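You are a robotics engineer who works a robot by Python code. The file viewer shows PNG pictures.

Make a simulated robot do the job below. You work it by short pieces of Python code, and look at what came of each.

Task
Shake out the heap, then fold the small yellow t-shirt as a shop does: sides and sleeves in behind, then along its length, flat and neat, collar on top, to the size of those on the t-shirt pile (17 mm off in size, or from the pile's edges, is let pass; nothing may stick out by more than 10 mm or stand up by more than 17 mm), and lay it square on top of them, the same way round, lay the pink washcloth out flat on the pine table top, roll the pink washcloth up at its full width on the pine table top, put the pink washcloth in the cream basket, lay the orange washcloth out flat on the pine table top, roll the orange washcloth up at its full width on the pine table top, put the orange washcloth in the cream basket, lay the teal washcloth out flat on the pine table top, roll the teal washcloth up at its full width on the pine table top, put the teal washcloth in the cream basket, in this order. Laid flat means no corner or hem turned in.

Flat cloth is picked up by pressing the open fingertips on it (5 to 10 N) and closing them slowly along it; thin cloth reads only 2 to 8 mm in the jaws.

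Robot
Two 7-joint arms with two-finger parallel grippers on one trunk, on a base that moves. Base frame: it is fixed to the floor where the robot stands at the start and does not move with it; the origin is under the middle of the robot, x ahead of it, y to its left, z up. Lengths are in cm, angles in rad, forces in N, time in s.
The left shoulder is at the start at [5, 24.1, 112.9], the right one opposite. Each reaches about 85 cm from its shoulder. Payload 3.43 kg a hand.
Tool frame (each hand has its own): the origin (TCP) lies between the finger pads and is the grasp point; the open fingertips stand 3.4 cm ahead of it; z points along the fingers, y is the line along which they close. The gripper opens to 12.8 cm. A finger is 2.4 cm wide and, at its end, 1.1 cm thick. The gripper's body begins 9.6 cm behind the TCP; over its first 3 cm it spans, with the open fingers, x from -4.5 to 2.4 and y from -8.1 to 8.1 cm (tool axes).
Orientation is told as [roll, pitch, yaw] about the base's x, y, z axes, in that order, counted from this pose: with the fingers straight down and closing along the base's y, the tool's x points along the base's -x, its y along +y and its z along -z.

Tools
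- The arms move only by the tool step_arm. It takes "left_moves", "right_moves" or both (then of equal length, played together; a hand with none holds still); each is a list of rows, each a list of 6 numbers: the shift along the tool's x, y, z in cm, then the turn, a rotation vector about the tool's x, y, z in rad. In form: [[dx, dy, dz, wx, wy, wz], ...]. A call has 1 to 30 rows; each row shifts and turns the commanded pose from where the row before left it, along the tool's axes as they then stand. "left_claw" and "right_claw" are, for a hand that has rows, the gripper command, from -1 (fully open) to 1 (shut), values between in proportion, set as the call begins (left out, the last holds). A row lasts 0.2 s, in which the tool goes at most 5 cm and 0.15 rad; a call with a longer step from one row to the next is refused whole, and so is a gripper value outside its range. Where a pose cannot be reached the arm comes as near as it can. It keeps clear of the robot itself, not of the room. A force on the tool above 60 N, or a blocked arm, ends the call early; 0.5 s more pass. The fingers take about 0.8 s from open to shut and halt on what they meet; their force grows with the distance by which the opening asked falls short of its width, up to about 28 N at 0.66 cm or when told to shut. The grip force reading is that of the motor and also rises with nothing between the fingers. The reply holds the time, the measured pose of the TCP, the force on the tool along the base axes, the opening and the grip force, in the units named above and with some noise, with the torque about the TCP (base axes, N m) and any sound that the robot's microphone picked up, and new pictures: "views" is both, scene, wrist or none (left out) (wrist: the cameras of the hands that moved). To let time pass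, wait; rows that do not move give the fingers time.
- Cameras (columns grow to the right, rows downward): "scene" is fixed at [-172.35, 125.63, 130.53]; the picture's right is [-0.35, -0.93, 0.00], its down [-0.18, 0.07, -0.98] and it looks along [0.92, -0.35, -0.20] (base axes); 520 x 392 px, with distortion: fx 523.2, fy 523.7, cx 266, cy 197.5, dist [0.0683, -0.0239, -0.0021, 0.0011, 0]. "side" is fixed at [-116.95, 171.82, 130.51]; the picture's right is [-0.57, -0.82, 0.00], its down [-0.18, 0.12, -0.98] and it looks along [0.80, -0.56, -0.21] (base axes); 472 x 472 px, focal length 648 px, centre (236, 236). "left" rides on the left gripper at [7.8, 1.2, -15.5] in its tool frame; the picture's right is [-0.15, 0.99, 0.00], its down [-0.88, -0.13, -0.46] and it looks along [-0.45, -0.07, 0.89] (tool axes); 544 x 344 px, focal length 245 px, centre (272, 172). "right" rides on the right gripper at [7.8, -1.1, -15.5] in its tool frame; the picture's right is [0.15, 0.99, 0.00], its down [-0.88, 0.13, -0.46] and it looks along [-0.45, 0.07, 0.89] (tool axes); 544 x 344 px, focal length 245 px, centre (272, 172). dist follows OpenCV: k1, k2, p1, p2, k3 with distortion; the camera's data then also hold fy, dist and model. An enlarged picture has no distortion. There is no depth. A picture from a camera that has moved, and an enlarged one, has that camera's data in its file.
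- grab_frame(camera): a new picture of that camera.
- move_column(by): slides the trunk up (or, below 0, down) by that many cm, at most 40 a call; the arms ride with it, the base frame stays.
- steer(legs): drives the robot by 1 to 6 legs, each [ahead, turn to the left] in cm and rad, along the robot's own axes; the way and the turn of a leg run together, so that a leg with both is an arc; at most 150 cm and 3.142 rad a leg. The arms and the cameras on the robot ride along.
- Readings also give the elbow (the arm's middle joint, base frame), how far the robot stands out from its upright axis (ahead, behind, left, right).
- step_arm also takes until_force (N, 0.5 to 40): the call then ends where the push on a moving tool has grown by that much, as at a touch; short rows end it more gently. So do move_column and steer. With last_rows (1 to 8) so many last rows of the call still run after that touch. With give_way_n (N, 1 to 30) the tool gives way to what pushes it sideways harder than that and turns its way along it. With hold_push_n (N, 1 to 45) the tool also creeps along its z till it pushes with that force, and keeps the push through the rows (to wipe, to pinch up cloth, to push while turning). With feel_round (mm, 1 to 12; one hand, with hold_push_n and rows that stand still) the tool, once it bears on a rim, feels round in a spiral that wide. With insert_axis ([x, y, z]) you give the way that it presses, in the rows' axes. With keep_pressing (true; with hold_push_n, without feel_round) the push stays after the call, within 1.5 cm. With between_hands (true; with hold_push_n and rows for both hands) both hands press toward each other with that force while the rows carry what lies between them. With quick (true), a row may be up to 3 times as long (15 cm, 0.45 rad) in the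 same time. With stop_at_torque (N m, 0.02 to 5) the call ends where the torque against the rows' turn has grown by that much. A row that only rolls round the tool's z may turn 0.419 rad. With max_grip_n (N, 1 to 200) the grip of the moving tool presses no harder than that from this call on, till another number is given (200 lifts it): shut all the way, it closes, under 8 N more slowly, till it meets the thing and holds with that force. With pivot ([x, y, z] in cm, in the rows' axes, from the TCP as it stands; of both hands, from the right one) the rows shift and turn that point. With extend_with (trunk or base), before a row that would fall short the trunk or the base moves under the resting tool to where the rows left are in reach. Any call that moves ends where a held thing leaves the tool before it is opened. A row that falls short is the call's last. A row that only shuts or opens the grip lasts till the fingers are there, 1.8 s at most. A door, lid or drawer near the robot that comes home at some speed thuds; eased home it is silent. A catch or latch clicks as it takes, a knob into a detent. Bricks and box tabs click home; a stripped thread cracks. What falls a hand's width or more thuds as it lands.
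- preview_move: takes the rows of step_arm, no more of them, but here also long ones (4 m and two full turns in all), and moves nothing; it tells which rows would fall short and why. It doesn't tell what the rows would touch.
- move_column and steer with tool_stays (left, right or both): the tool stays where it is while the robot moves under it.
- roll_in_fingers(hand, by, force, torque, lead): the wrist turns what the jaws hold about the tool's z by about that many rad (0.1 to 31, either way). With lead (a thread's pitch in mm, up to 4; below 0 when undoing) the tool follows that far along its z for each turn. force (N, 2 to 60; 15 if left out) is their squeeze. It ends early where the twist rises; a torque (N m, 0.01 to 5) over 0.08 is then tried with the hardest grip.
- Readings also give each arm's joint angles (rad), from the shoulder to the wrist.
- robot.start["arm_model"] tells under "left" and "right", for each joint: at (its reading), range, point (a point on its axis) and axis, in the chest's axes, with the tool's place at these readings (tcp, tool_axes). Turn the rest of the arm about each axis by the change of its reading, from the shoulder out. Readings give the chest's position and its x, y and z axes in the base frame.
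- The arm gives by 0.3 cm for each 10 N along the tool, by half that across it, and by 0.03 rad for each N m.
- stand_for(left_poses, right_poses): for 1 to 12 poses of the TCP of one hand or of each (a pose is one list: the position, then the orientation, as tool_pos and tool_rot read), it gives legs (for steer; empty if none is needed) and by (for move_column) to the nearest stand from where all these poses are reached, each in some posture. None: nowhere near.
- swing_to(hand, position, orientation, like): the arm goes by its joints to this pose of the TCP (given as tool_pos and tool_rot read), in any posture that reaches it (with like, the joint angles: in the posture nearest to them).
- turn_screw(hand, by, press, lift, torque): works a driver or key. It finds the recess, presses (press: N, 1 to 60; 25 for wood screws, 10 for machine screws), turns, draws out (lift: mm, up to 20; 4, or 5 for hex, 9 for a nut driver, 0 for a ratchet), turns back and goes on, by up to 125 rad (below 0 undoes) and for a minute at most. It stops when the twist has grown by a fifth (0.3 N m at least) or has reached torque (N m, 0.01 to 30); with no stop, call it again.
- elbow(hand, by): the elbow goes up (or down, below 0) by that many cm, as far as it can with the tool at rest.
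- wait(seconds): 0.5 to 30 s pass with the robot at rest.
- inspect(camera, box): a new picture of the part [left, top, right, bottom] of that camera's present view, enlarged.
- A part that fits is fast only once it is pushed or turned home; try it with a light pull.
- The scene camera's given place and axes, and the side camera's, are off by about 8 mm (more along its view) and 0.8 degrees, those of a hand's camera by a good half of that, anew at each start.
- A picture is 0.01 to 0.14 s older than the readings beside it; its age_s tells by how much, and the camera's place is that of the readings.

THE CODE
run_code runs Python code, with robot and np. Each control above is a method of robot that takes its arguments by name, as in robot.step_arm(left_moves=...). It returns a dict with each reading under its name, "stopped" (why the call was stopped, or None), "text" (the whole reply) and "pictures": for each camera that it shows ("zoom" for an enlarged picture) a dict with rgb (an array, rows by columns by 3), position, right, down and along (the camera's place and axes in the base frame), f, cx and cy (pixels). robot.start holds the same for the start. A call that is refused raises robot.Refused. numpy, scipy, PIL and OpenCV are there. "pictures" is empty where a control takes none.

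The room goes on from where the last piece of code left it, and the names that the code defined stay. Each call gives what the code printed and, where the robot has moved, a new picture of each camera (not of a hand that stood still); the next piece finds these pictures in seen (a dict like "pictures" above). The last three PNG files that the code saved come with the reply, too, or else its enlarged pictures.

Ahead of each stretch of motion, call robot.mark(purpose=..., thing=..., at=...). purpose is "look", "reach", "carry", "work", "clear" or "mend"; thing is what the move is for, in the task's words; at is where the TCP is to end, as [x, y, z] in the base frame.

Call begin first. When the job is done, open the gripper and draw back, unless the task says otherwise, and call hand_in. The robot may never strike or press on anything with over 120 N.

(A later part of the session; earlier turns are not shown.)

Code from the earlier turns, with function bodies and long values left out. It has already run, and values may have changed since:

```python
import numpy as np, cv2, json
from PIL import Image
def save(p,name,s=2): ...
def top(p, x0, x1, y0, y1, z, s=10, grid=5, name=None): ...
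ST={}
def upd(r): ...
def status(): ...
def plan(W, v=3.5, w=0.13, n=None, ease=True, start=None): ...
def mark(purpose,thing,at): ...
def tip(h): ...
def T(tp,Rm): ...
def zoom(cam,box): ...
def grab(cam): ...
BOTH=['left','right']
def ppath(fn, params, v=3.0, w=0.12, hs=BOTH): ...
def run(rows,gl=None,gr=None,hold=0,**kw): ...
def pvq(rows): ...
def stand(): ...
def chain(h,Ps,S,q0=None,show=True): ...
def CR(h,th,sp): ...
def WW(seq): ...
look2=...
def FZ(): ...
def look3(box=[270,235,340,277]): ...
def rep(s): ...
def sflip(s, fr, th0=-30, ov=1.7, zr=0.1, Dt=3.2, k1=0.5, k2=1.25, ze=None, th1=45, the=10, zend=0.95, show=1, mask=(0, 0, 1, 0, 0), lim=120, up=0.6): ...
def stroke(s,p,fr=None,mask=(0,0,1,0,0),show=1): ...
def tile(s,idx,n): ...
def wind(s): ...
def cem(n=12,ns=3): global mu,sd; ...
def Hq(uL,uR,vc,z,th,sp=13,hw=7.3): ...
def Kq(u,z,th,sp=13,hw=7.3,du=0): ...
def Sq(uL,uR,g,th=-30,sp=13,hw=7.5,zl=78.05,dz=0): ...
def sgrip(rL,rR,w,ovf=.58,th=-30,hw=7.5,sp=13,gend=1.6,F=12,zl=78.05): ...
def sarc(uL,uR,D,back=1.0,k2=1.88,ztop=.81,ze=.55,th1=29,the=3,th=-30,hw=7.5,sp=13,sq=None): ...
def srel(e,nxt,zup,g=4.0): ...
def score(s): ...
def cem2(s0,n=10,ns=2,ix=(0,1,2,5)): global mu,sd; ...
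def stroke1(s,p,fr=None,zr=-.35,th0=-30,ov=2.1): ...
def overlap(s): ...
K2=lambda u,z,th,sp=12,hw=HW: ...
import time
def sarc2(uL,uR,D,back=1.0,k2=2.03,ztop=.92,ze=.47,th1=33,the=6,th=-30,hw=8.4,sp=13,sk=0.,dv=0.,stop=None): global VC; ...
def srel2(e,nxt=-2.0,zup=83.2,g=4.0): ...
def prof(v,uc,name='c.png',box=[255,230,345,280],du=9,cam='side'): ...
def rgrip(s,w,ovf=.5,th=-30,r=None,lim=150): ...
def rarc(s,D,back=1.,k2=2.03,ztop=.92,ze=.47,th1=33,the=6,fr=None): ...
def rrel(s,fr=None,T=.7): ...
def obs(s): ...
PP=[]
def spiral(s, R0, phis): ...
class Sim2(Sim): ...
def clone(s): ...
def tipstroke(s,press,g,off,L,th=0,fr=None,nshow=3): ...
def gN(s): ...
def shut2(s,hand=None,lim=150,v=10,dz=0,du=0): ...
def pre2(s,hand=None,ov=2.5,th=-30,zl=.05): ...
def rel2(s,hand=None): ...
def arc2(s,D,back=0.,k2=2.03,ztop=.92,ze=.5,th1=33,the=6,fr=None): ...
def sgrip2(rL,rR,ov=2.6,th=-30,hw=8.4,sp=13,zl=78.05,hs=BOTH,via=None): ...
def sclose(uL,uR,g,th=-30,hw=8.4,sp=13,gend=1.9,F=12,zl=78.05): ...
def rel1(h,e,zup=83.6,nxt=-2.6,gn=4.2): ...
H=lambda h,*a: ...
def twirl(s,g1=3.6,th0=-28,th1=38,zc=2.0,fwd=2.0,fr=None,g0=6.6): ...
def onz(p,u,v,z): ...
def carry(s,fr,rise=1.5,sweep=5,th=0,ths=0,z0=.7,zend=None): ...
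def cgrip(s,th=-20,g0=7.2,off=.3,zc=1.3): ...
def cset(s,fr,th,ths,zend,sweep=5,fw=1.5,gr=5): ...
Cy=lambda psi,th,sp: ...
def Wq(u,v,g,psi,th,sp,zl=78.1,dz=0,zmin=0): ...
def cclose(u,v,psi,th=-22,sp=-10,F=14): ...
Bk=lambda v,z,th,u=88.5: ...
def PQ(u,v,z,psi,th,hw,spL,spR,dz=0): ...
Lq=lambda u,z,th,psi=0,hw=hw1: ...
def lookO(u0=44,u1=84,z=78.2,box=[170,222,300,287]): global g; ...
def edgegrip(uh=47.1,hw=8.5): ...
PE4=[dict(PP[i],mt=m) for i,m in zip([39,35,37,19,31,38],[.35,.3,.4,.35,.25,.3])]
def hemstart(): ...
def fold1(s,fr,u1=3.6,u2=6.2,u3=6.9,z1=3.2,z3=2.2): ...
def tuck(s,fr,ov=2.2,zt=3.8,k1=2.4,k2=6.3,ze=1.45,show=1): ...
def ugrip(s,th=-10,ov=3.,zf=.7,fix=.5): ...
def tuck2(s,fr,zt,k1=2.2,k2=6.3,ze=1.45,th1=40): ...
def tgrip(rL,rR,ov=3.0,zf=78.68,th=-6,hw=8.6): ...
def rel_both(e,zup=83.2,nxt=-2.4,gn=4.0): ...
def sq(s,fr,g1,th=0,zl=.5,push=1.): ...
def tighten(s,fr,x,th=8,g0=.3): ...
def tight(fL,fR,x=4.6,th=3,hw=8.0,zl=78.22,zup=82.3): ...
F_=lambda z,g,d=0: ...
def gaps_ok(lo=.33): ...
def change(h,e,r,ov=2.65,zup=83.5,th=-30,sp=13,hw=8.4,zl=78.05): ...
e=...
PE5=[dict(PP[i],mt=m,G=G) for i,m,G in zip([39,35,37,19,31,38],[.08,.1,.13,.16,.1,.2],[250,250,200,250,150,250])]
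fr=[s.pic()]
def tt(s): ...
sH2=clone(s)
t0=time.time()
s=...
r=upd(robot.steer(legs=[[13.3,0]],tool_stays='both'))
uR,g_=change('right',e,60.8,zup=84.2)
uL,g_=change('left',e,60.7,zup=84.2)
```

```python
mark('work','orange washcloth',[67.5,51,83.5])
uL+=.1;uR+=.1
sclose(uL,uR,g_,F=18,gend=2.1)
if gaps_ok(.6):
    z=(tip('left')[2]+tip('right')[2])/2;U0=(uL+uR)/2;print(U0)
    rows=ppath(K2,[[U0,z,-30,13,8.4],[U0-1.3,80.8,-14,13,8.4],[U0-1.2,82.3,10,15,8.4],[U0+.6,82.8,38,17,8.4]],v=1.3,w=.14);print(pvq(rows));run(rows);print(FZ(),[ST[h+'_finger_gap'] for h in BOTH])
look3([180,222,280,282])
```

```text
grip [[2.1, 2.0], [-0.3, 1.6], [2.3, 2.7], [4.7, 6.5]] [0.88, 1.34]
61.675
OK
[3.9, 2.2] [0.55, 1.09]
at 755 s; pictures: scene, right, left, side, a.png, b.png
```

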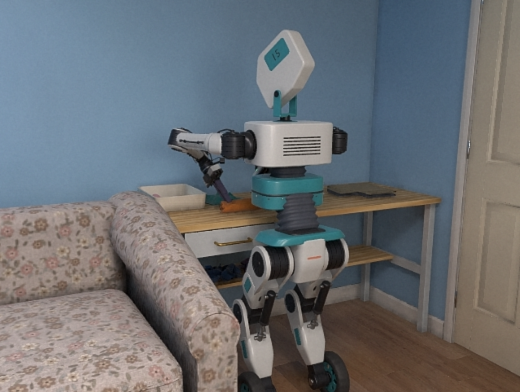

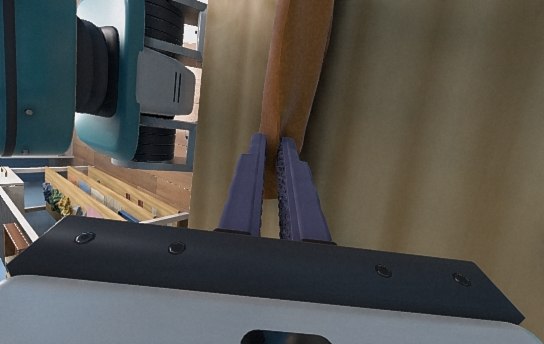

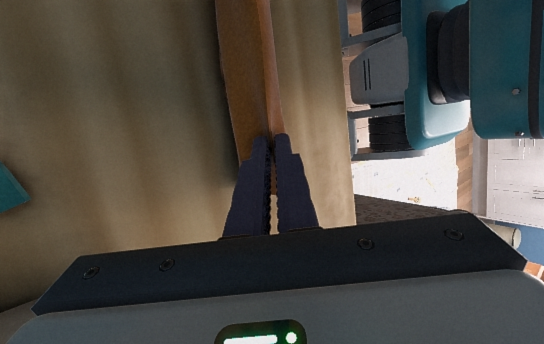

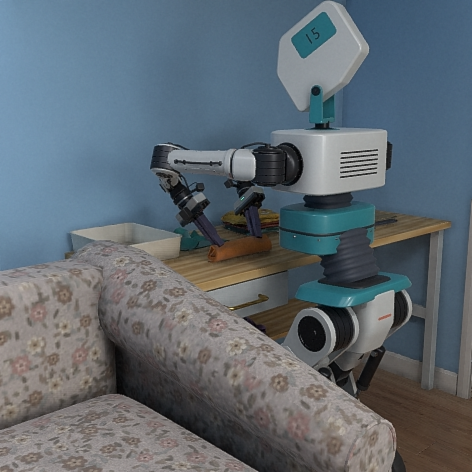

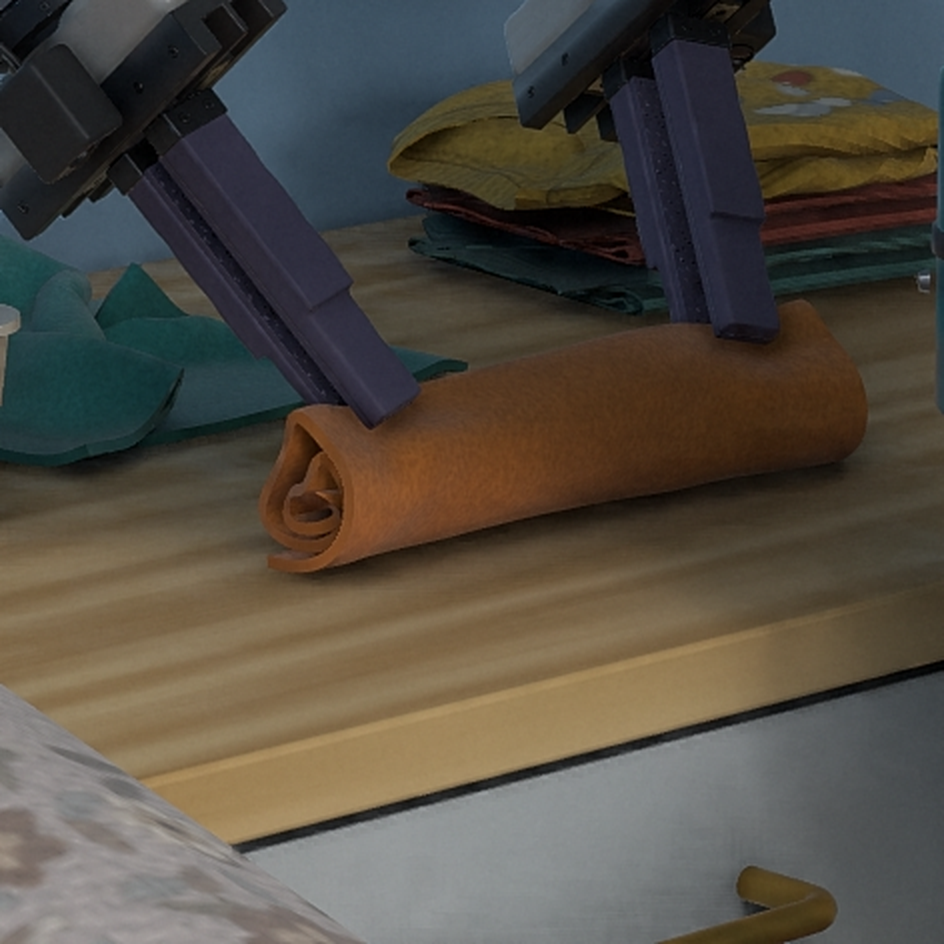

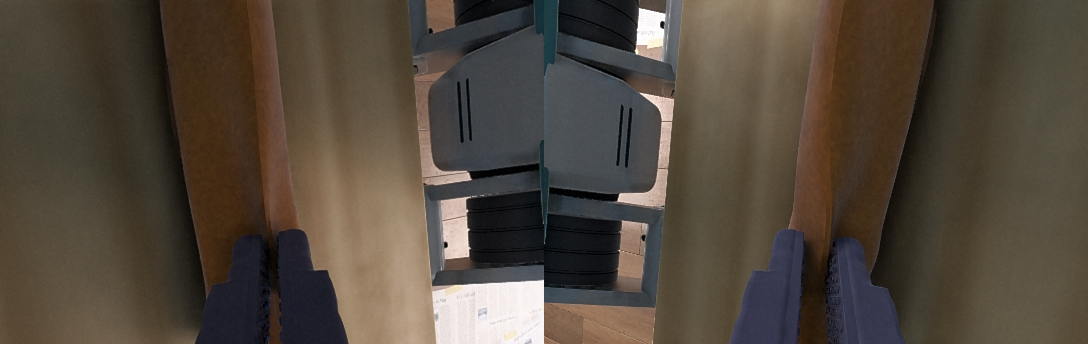

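```python
rows=ppath(K2,[[U0+.6,82.8,38,17,8.4],[U0+3.2,82.0,37,17,8.4],[U0+5.0,80.6,24,15,8.4]],v=1.0,w=.14);print(pvq(rows));run(rows);print(FZ(),[ST[h+'_finger_gap'] for h in BOTH])
look3([175,222,275,282])
```

```text
OK
[3.2, 1.3] [0.5, 1.01]
at 757 s; pictures: scene, right, left, side, a.png, b.png
```

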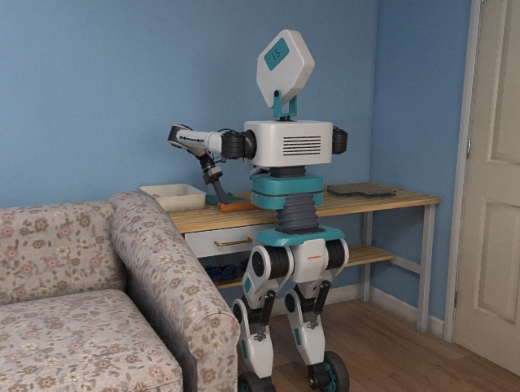

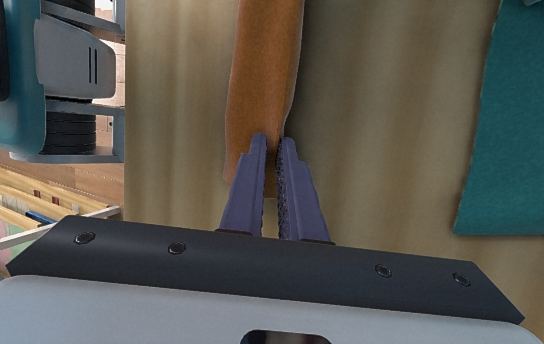

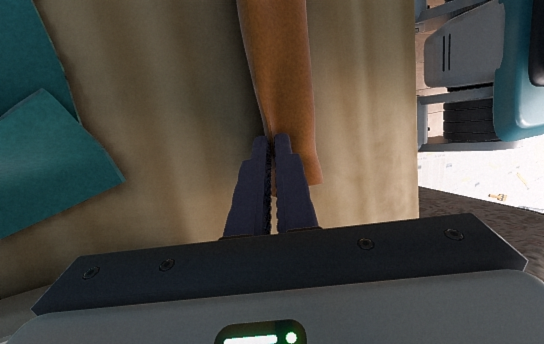

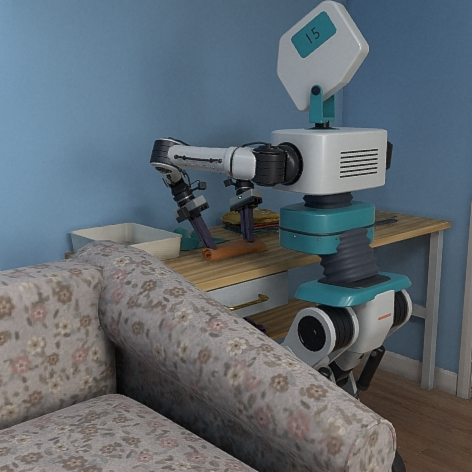

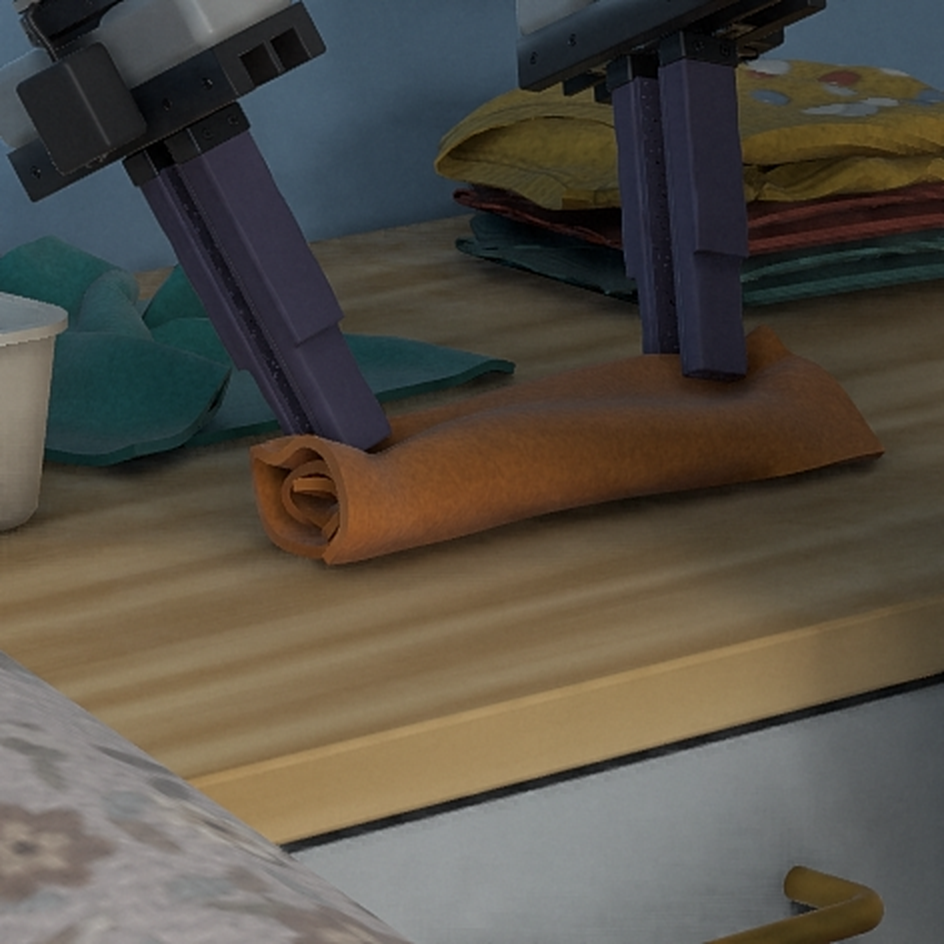

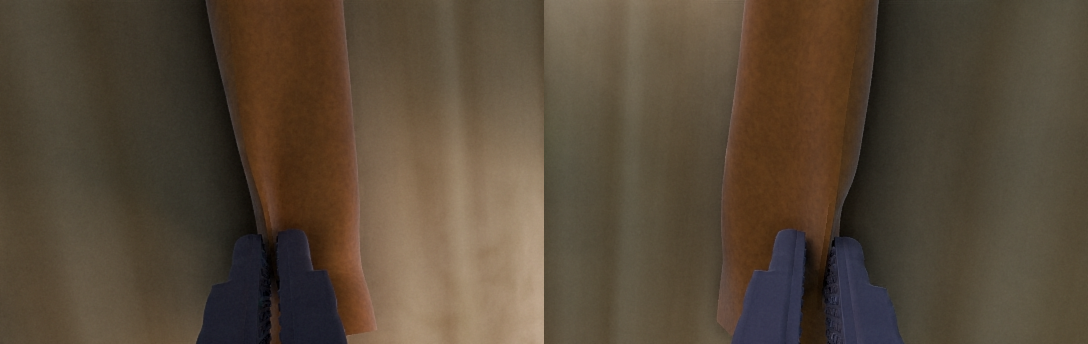

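```python
mark('clear','orange washcloth',[65,50.5,90])
run(plan(WW([K2(U0+5.4,80.9,22,15,8.4)]),n=2,ease=False),gl=2.2,gr=2.6,max_grip_n=200)
rows=plan(WW([K2(U0+6.3,83.8,14,14,8.4),K2(U0+3.5,88,-4,12,8.9)]),v=2.0,w=.145);print(pvq(rows));run(rows)
look2(54,76,80,[175,222,275,282])
```

```text
OK
at 760 s; pictures: scene, right, left, side, a.png, b.png
```

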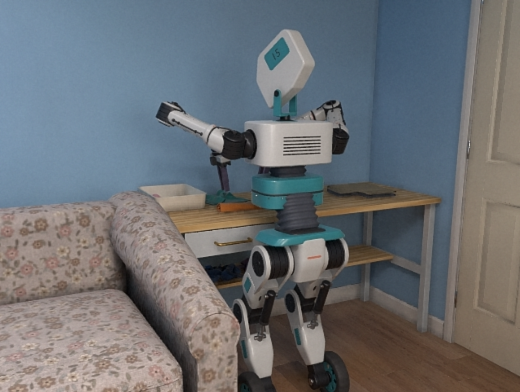

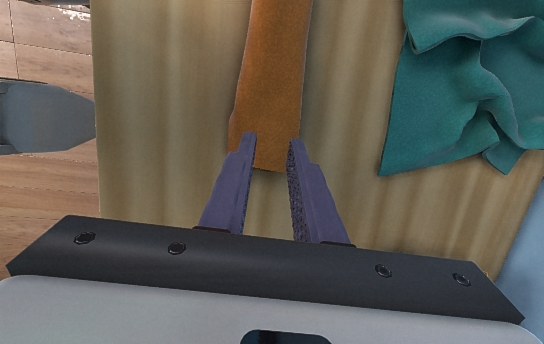

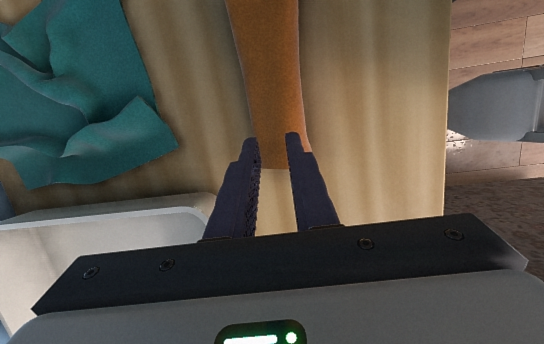

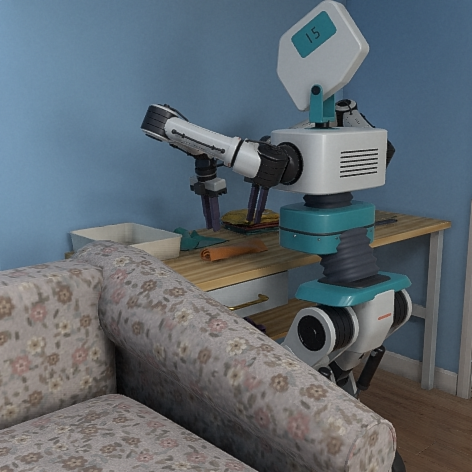

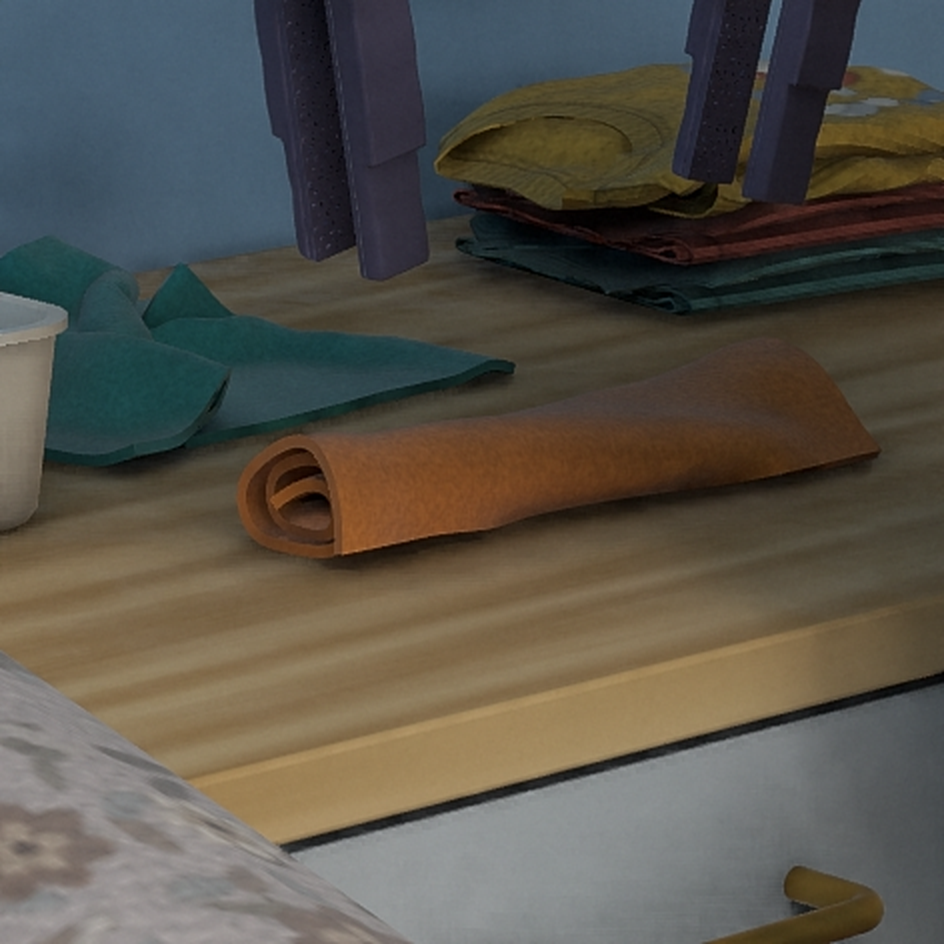

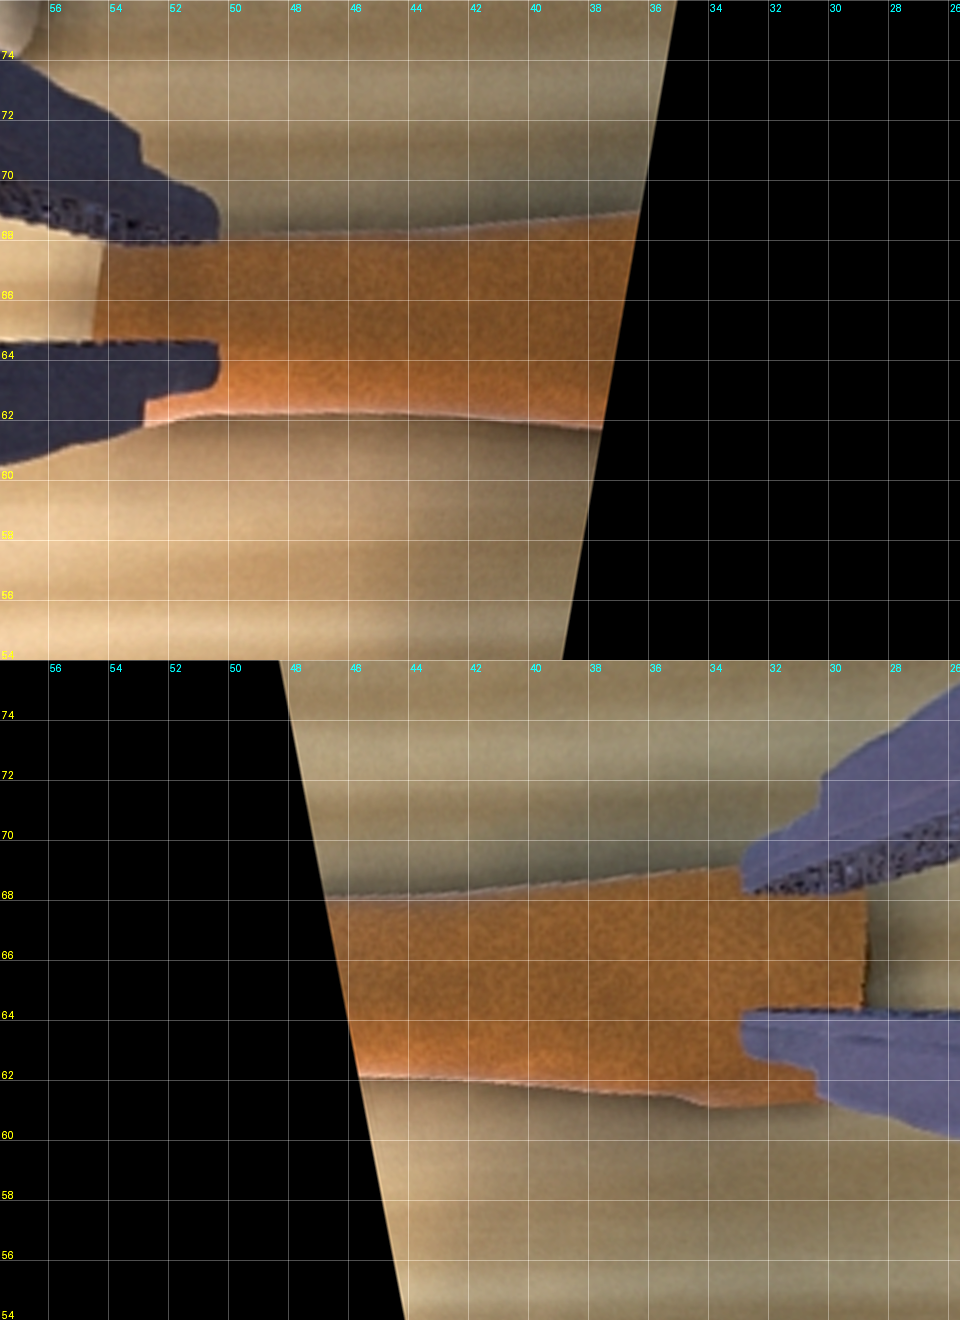

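```python
s=Sim2(PE4);spiral(s,2.42,[55]*6);s.rest(.9);sK=clone(s);fr=[s.pic()]
def bb(s): X=s.X[1::10];return (X.real.min(1)-.19).repeat(2),(X.real.max(1)+.19).repeat(2)
def tidy(s,fr,th0,th1,g1,fwd,zl=.05):
    r,f=bb(s);t=np.radians(-th0);g0=(f-r+1)/np.cos(t);c=(r+f)/2;Z=lambda g,th:zl+(g/2+1.1)*np.sin(np.radians(abs(th)))
    s.put((c,Z(g0,th0)+4,g0,th0));s.move((c,Z(g0,th0),g0,th0),v=14);s.move((c+fwd,Z(g1,th1),g1,th1),v=7);fr.append(s.pic())
    s.move((c+fwd-.3,Z(g1+2,th1)+.5,g1+2,th1),(c+fwd-1.5,Z(g1+2,th1)+4.5,g1+2.5,th1),v=8);s.put((0,20,0,0));s.rest(.6);fr.append(s.pic());r,f=bb(s);print(th0,th1,g1,fwd,(f-r)[::2].round(1),tt(s))
r,f=bb(s);print((f-r)[::2].round(1))
for a in [(-15,-15,4.4,1.),(-8,-28,4.4,.5),(-15,-30,3.4,.8),(0,0,4,0)]:
    s=clone(sK);tidy(s,fr,*a)
Image.fromarray(np.vstack(fr)).save('c.png')
```

```text
[7.2 7.2 7.  7.1 7.1 7.1]
-15 -15 4.4 1.0 [6.6 6.9 6.9 6.4 6.3 6.3] [0. 0. 0. 0. 0. 0.]
-8 -28 4.4 0.5 [7.  6.9 6.9 7.1 7.  7. ] [0. 0. 0. 0. 0. 0.]
-15 -30 3.4 0.8 [7.1 7.1 7.  7.  7.2 7.1] [0. 0. 0. 0. 0. 0.]
0 0 4 0 [6.8 6.4 6.3 6.5 6.9 6.3] [0. 0. 0. 0. 0. 0.]
at 760 s; pictures: c.png
```

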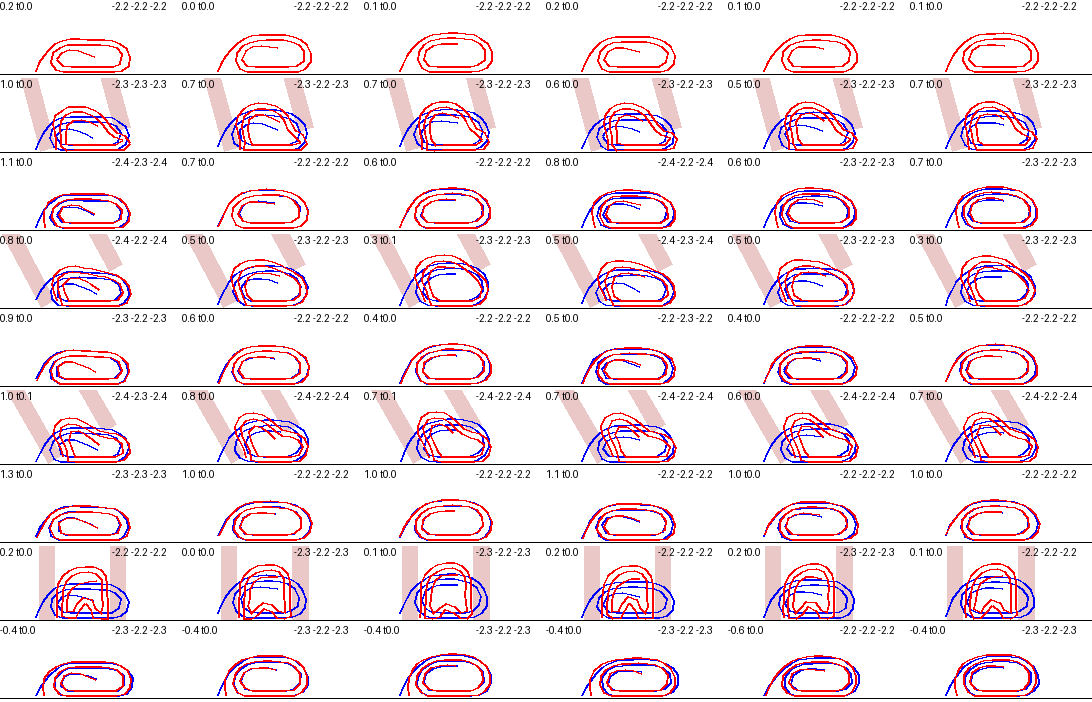

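```python
upd(robot.wait(seconds=1.0))
mark('reach','orange washcloth',[64.3,41,82.5])
W={'left':[T([64.5,46.5,87.5],Cy(0,-8,4)),Wq(64.5,41.7,7.7,0,-15,-10,dz=4.6),Wq(65.25,41.6,7.7,0,-15,-10)],
   'right':[T([65,22,93],CR('right',-2,10)),T([66,16,96],CR('right',0,8)),T([66,15.5,96],CR('right',0,8))]}
rows=plan(W,v=3.2,w=.14);print(pvq(rows),len(rows['left']))
run(rows,gl=7.7,gr=4.0);print(FZ())
save(zoom('side',[175,215,275,282]),'a.png');gL=grab('left');top(gL,54,78,26,58,80,s=26,grid=2,name='b.png')
```

```text
OK 9
[1.4, 0.4]
at 763 s; pictures: scene, right, left, side, a.png, b.png
```

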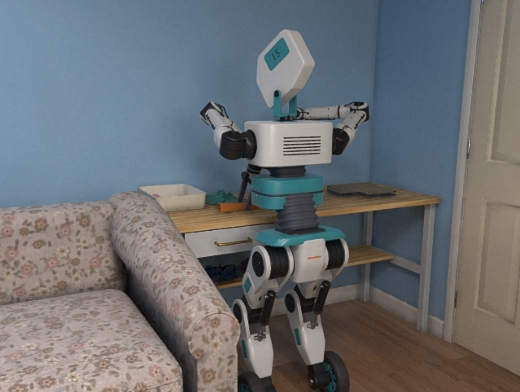

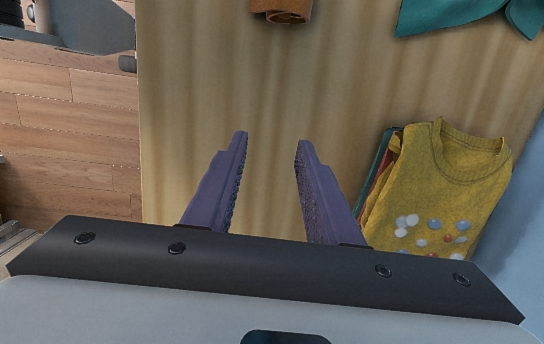

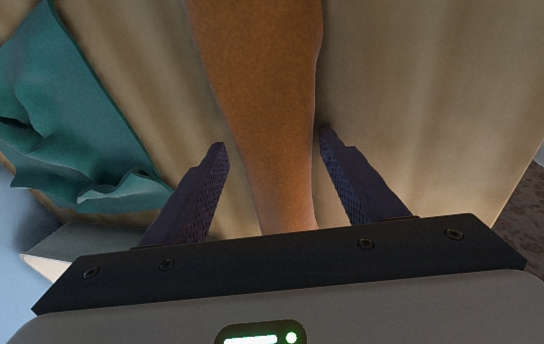

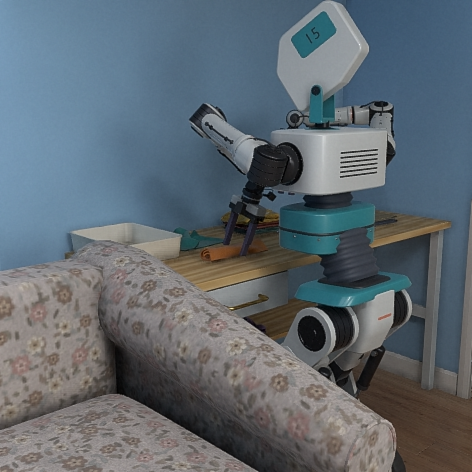

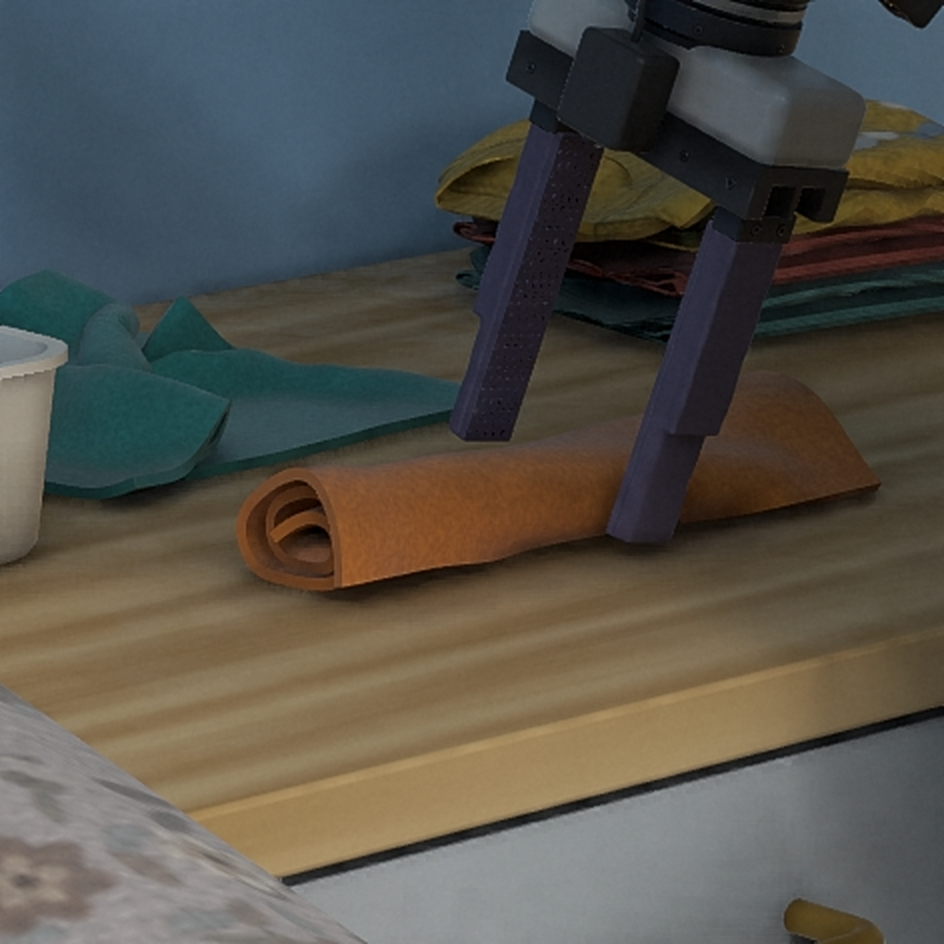

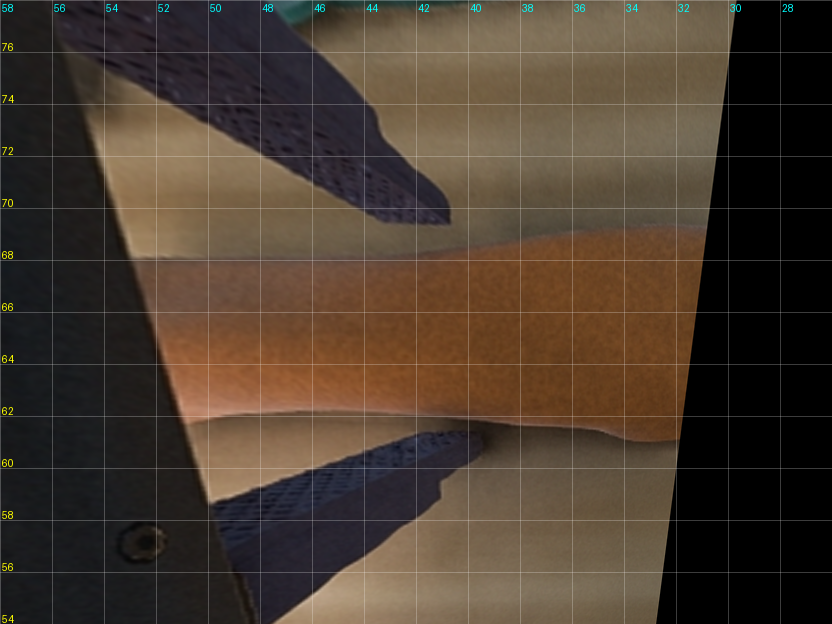

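```python
def cclose2(u,v,psi,th=-15,sp=-10,gf=1.9,zmin=79.0):
    f=[]
    for gg in (5.2,3.1):
        run(plan({'left':[Wq(u,v,gg,psi,th,sp,zl=78.15,zmin=zmin)]},n=2,ease=False),gl=gg);f.append((FZ()[0],ST['left_gripper_force']))
    run(plan({'left':[Wq(u,v,2.2,psi,th,sp,zl=78.15,zmin=zmin)]},n=2,ease=False),gl=gf,hold=1,max_grip_n=12);print(f,FZ(),ST['left_finger_gap'],ST['left_gripper_force'])
cclose2(65.3,41.6,0)
mark('carry','orange washcloth',[70,49,96])
rows=plan({'left':[T([65.3,41.8,84],Cy(-1,-15,-10)),T([67,45,91],Cy(-14,-14,-10)),T([70.5,49,94.5],Cy(-30,-12,-10))]},v=3,w=.12);print(pvq(rows),len(rows['left']))
run(rows);print(ST['left_finger_gap'],ST['left_gripper_force'])
save(zoom('side',[150,175,270,275]),'a.png');save(zoom('scene',[180,150,270,220]),'b.png')
```

```text
[(2.7, 0.0), (3.8, 3.3)] [6.0, 1.6] 2.62 8.2
OK 9
2.06 6.7
at 769 s; pictures: scene, left, side, a.png, b.png
```

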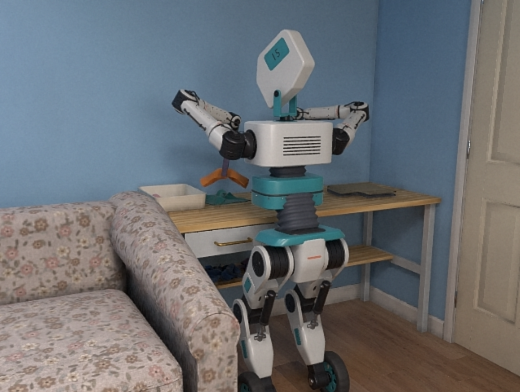

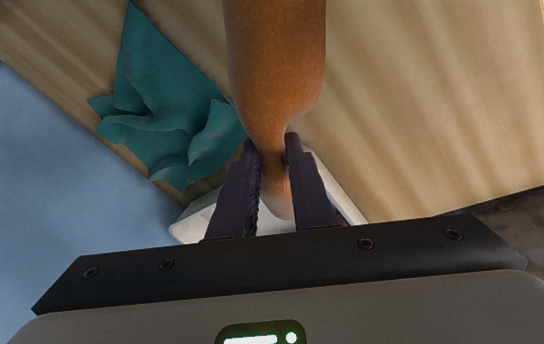

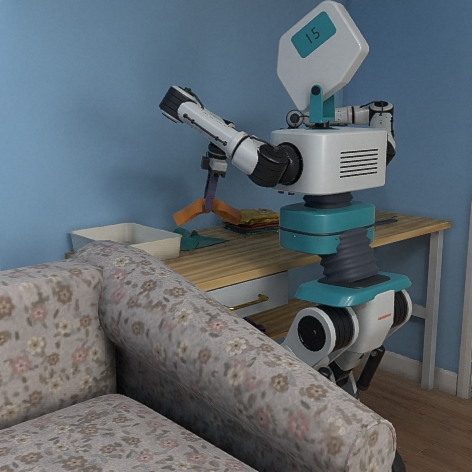

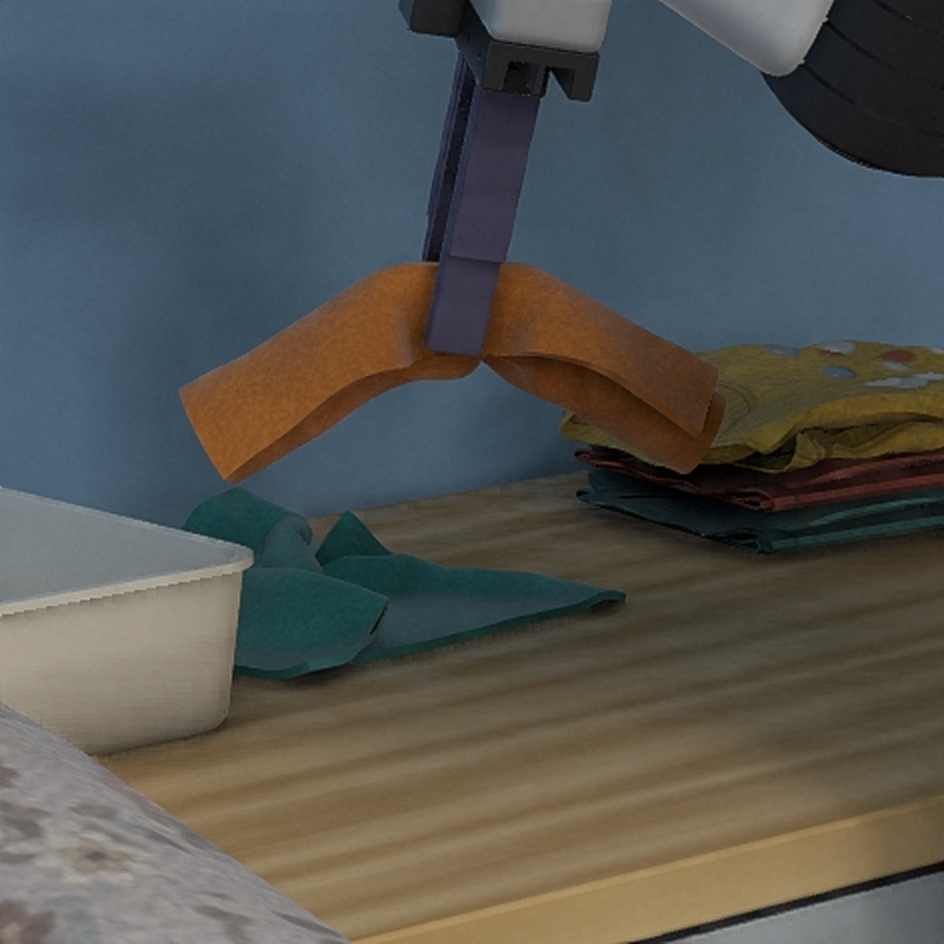

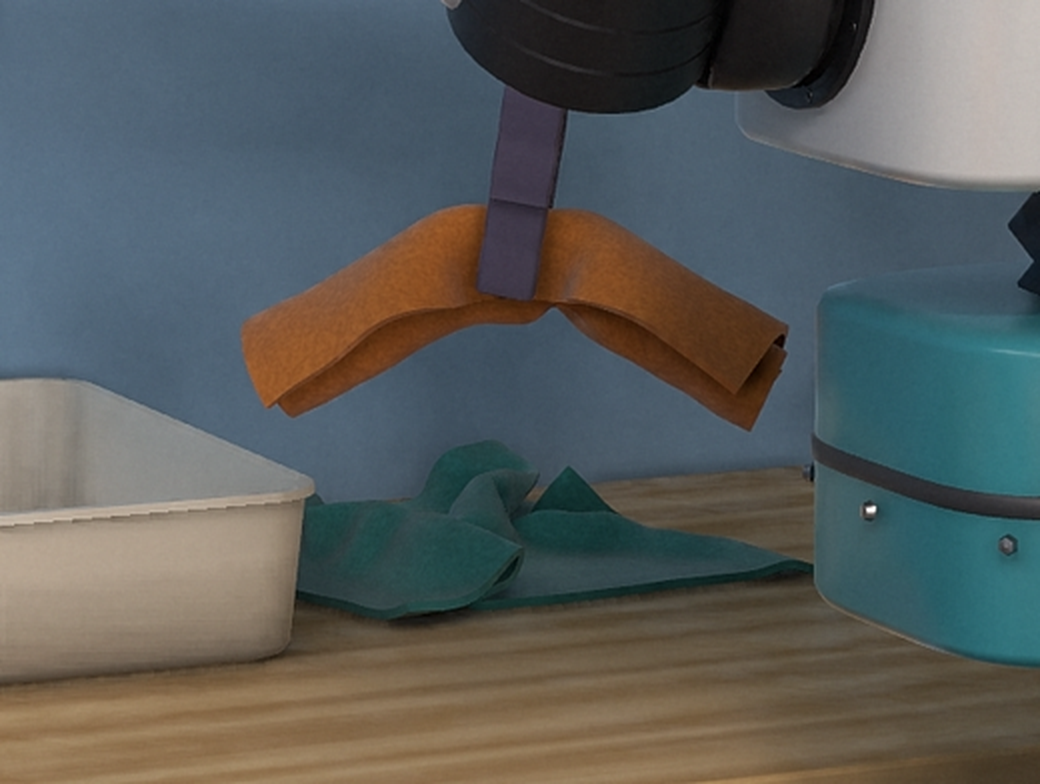

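```python
mark('carry','orange washcloth',[88,70.5,83])
Bq2=lambda u,v,z,psi,th:{'left':T([u,v,z],Cy(psi,th,-10))}
prm=[(70.5,49,94.5,-30,-12),(80,57,95.5,-64,-12),(87.6,63.2,93,-90,-13),(88.4,63.8,86.5,-90,-15)]
rows=ppath(Bq2,prm,v=3.0,w=.12,hs=['left']);print(pvq(rows),len(rows['left']))
chain('left',[Bq2(88.5,69.8,79.6,-90,-17)['left']],None)
run(rows);status();gB=grab('left');top(gB,72,108,52,86,80.3,s=22,grid=2,name='b.png');save(zoom('side',[55,175,205,285]),'a.png')
```

```text
OK 13
l BAD 0.5 2 [ 1.33  0.59 -1.28  0.79 -1.57  1.3  -2.96] elb [ 53.  80. 107.] wrist(chest) [61. 37. -7.]
left p [87.88 64.5  89.74] ypr [  2.3  -9.7 -14.9] gap 2.02 gf 4.6 F [ 0.2 -4.3  0.4] q [1.662, 0.513, -1.819, 0.853, -1.182, 1.227, -2.845] elb [ 55.  78. 115.]
right p [65.94 14.98 99.3 ] ypr [-90.2   8.3  -0.1] gap 4.01 gf 0.0 F [ 0.5 -0.8  1. ] q [2.234, 0.941, -2.112, 1.822, -1.098, 1.403, -0.815] elb [ 43.  -8. 124.]
t 772.4 stopped None chest [ 21.91  40.35 112.74]
at 773 s; pictures: scene, left, side, b.png, a.png
```

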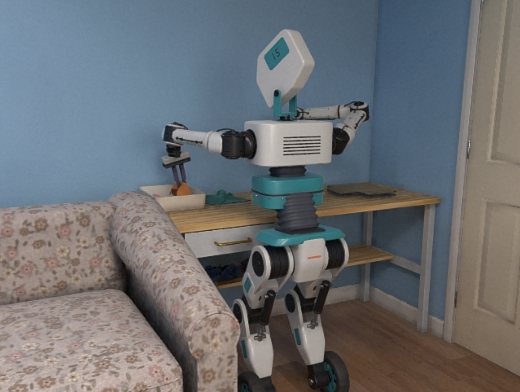

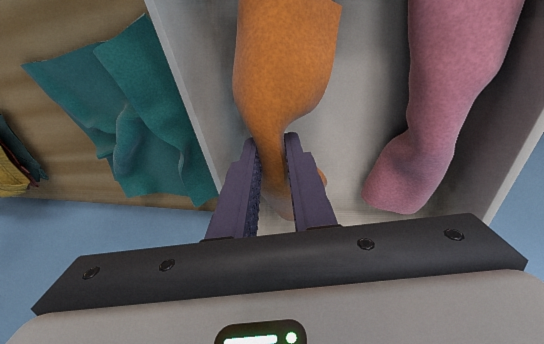

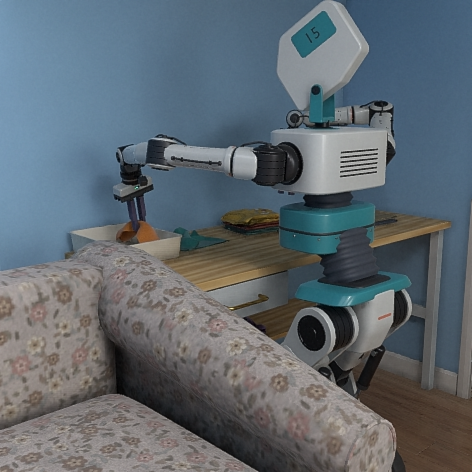

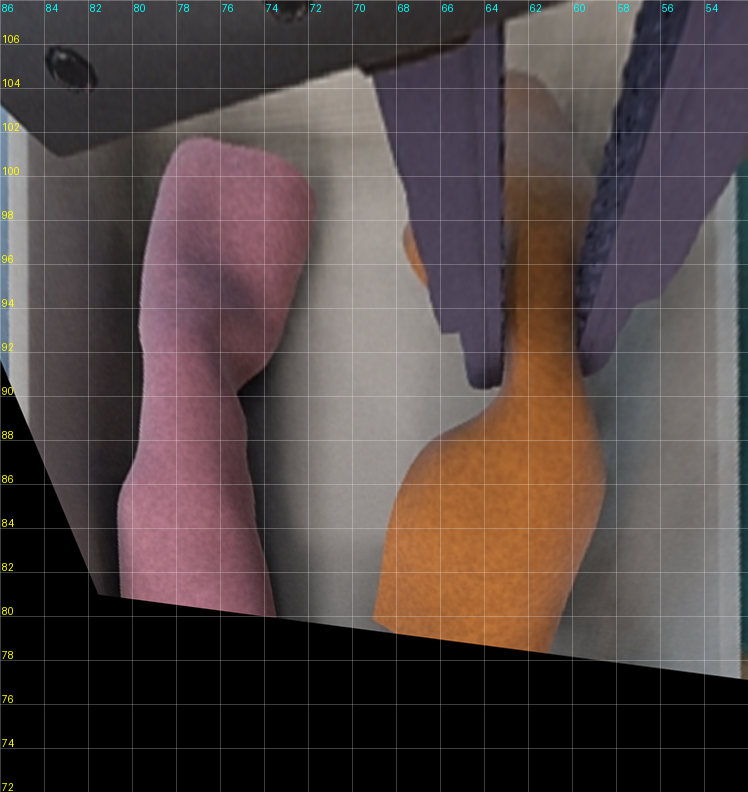

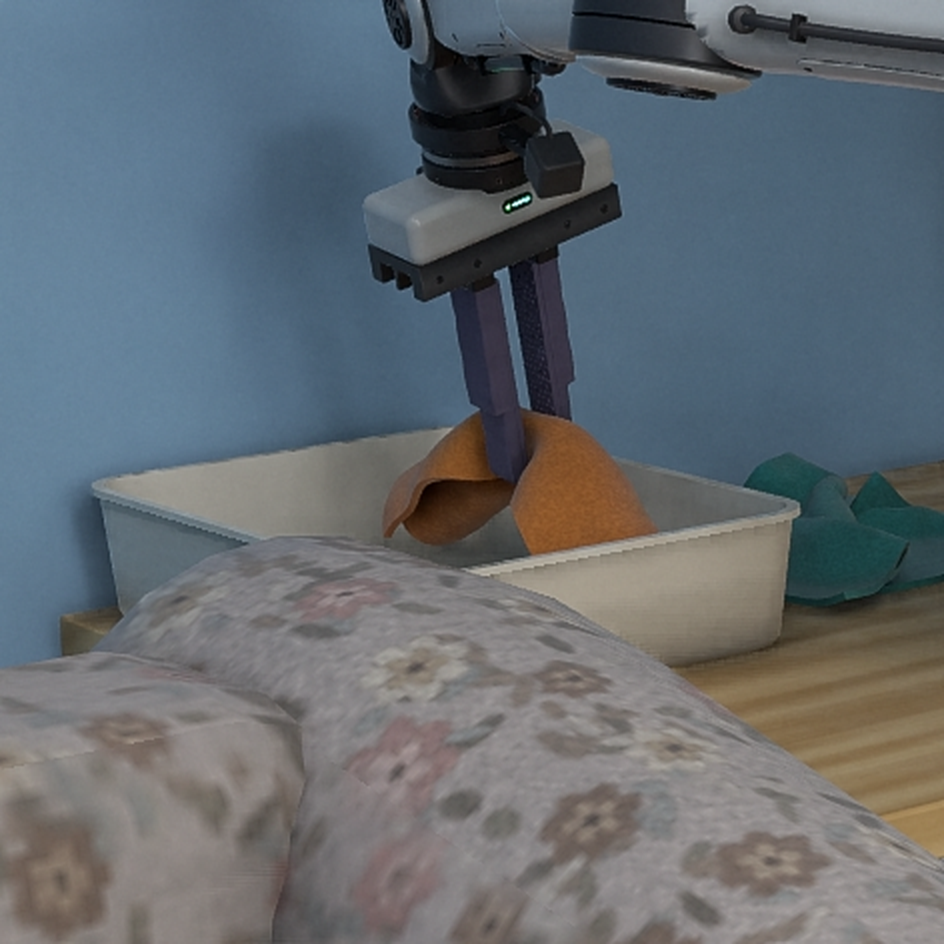

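```python
prm=[(88.4,63.8,86.5,-90,-15),(88.4,64.2,82.5,-89.5,-15),(88.4,66,80.5,-89,-14),(88.4,69.9,79.75,-88.5,-13)]
rows=ppath(Bq2,prm,v=1.5,w=.1,hs=['left']);ok=pvq(rows);print(ok,len(rows['left']))
if ok=='OK':
    run(rows);print(ST['left_ft_force'],ST['left_finger_gap'])
gB=grab('left');top(gB,72,108,52,86,80.3,s=22,grid=2,name='b.png')
```

```text
OK 9
[0.7, -5.4, 0.6] 2.02
at 775 s; pictures: scene, left, side, b.png
```

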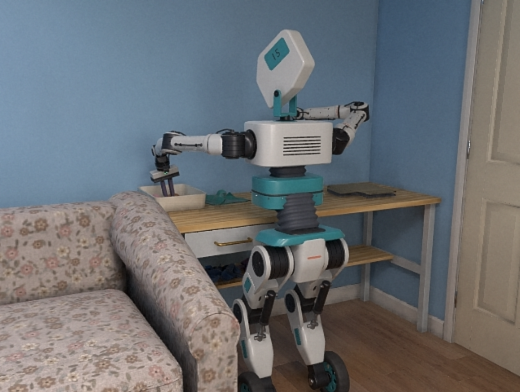

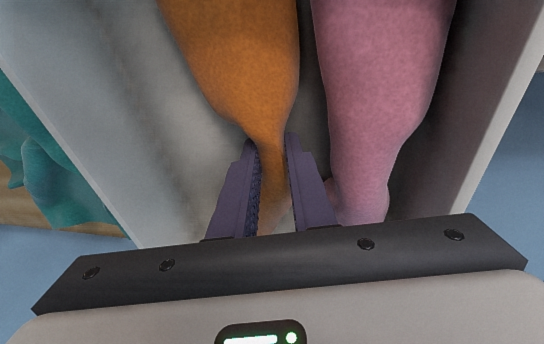

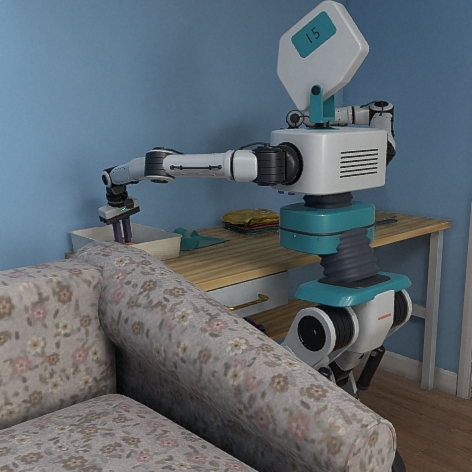

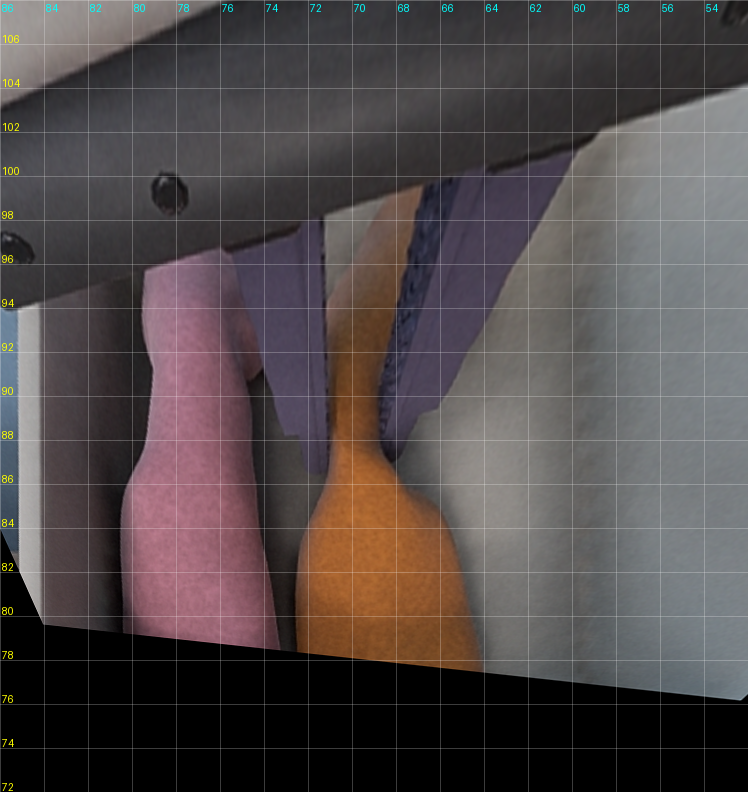

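```python
import inspect as _i
g={h:grab(h) for h in BOTH}
save(g['left'],'a.png');save(g['right'],'b.png');save(zoom('side',[120,200,300,300]),'c.png',1)
status()
```

```text
left p [87.77 70.62 83.03] ypr [  3.4  -9.6 -13.6] gap 2.02 gf 4.2 F [-0.  -5.4  0.6] q [1.548, 0.55, -1.848, 0.742, -1.157, 1.154, -2.993] elb [ 54.  79. 112.]
right p [65.91 14.97 99.28] ypr [-90.2   8.3  -0.1] gap 4.01 gf 0.1 F [ 0.6 -0.3  0.9] q [2.236, 0.941, -2.11, 1.822, -1.098, 1.403, -0.815] elb [ 43.  -8. 124.]
t 775.4 stopped None chest [ 21.9   40.35 112.66]
at 775 s; pictures: a.png, b.png, c.png
```

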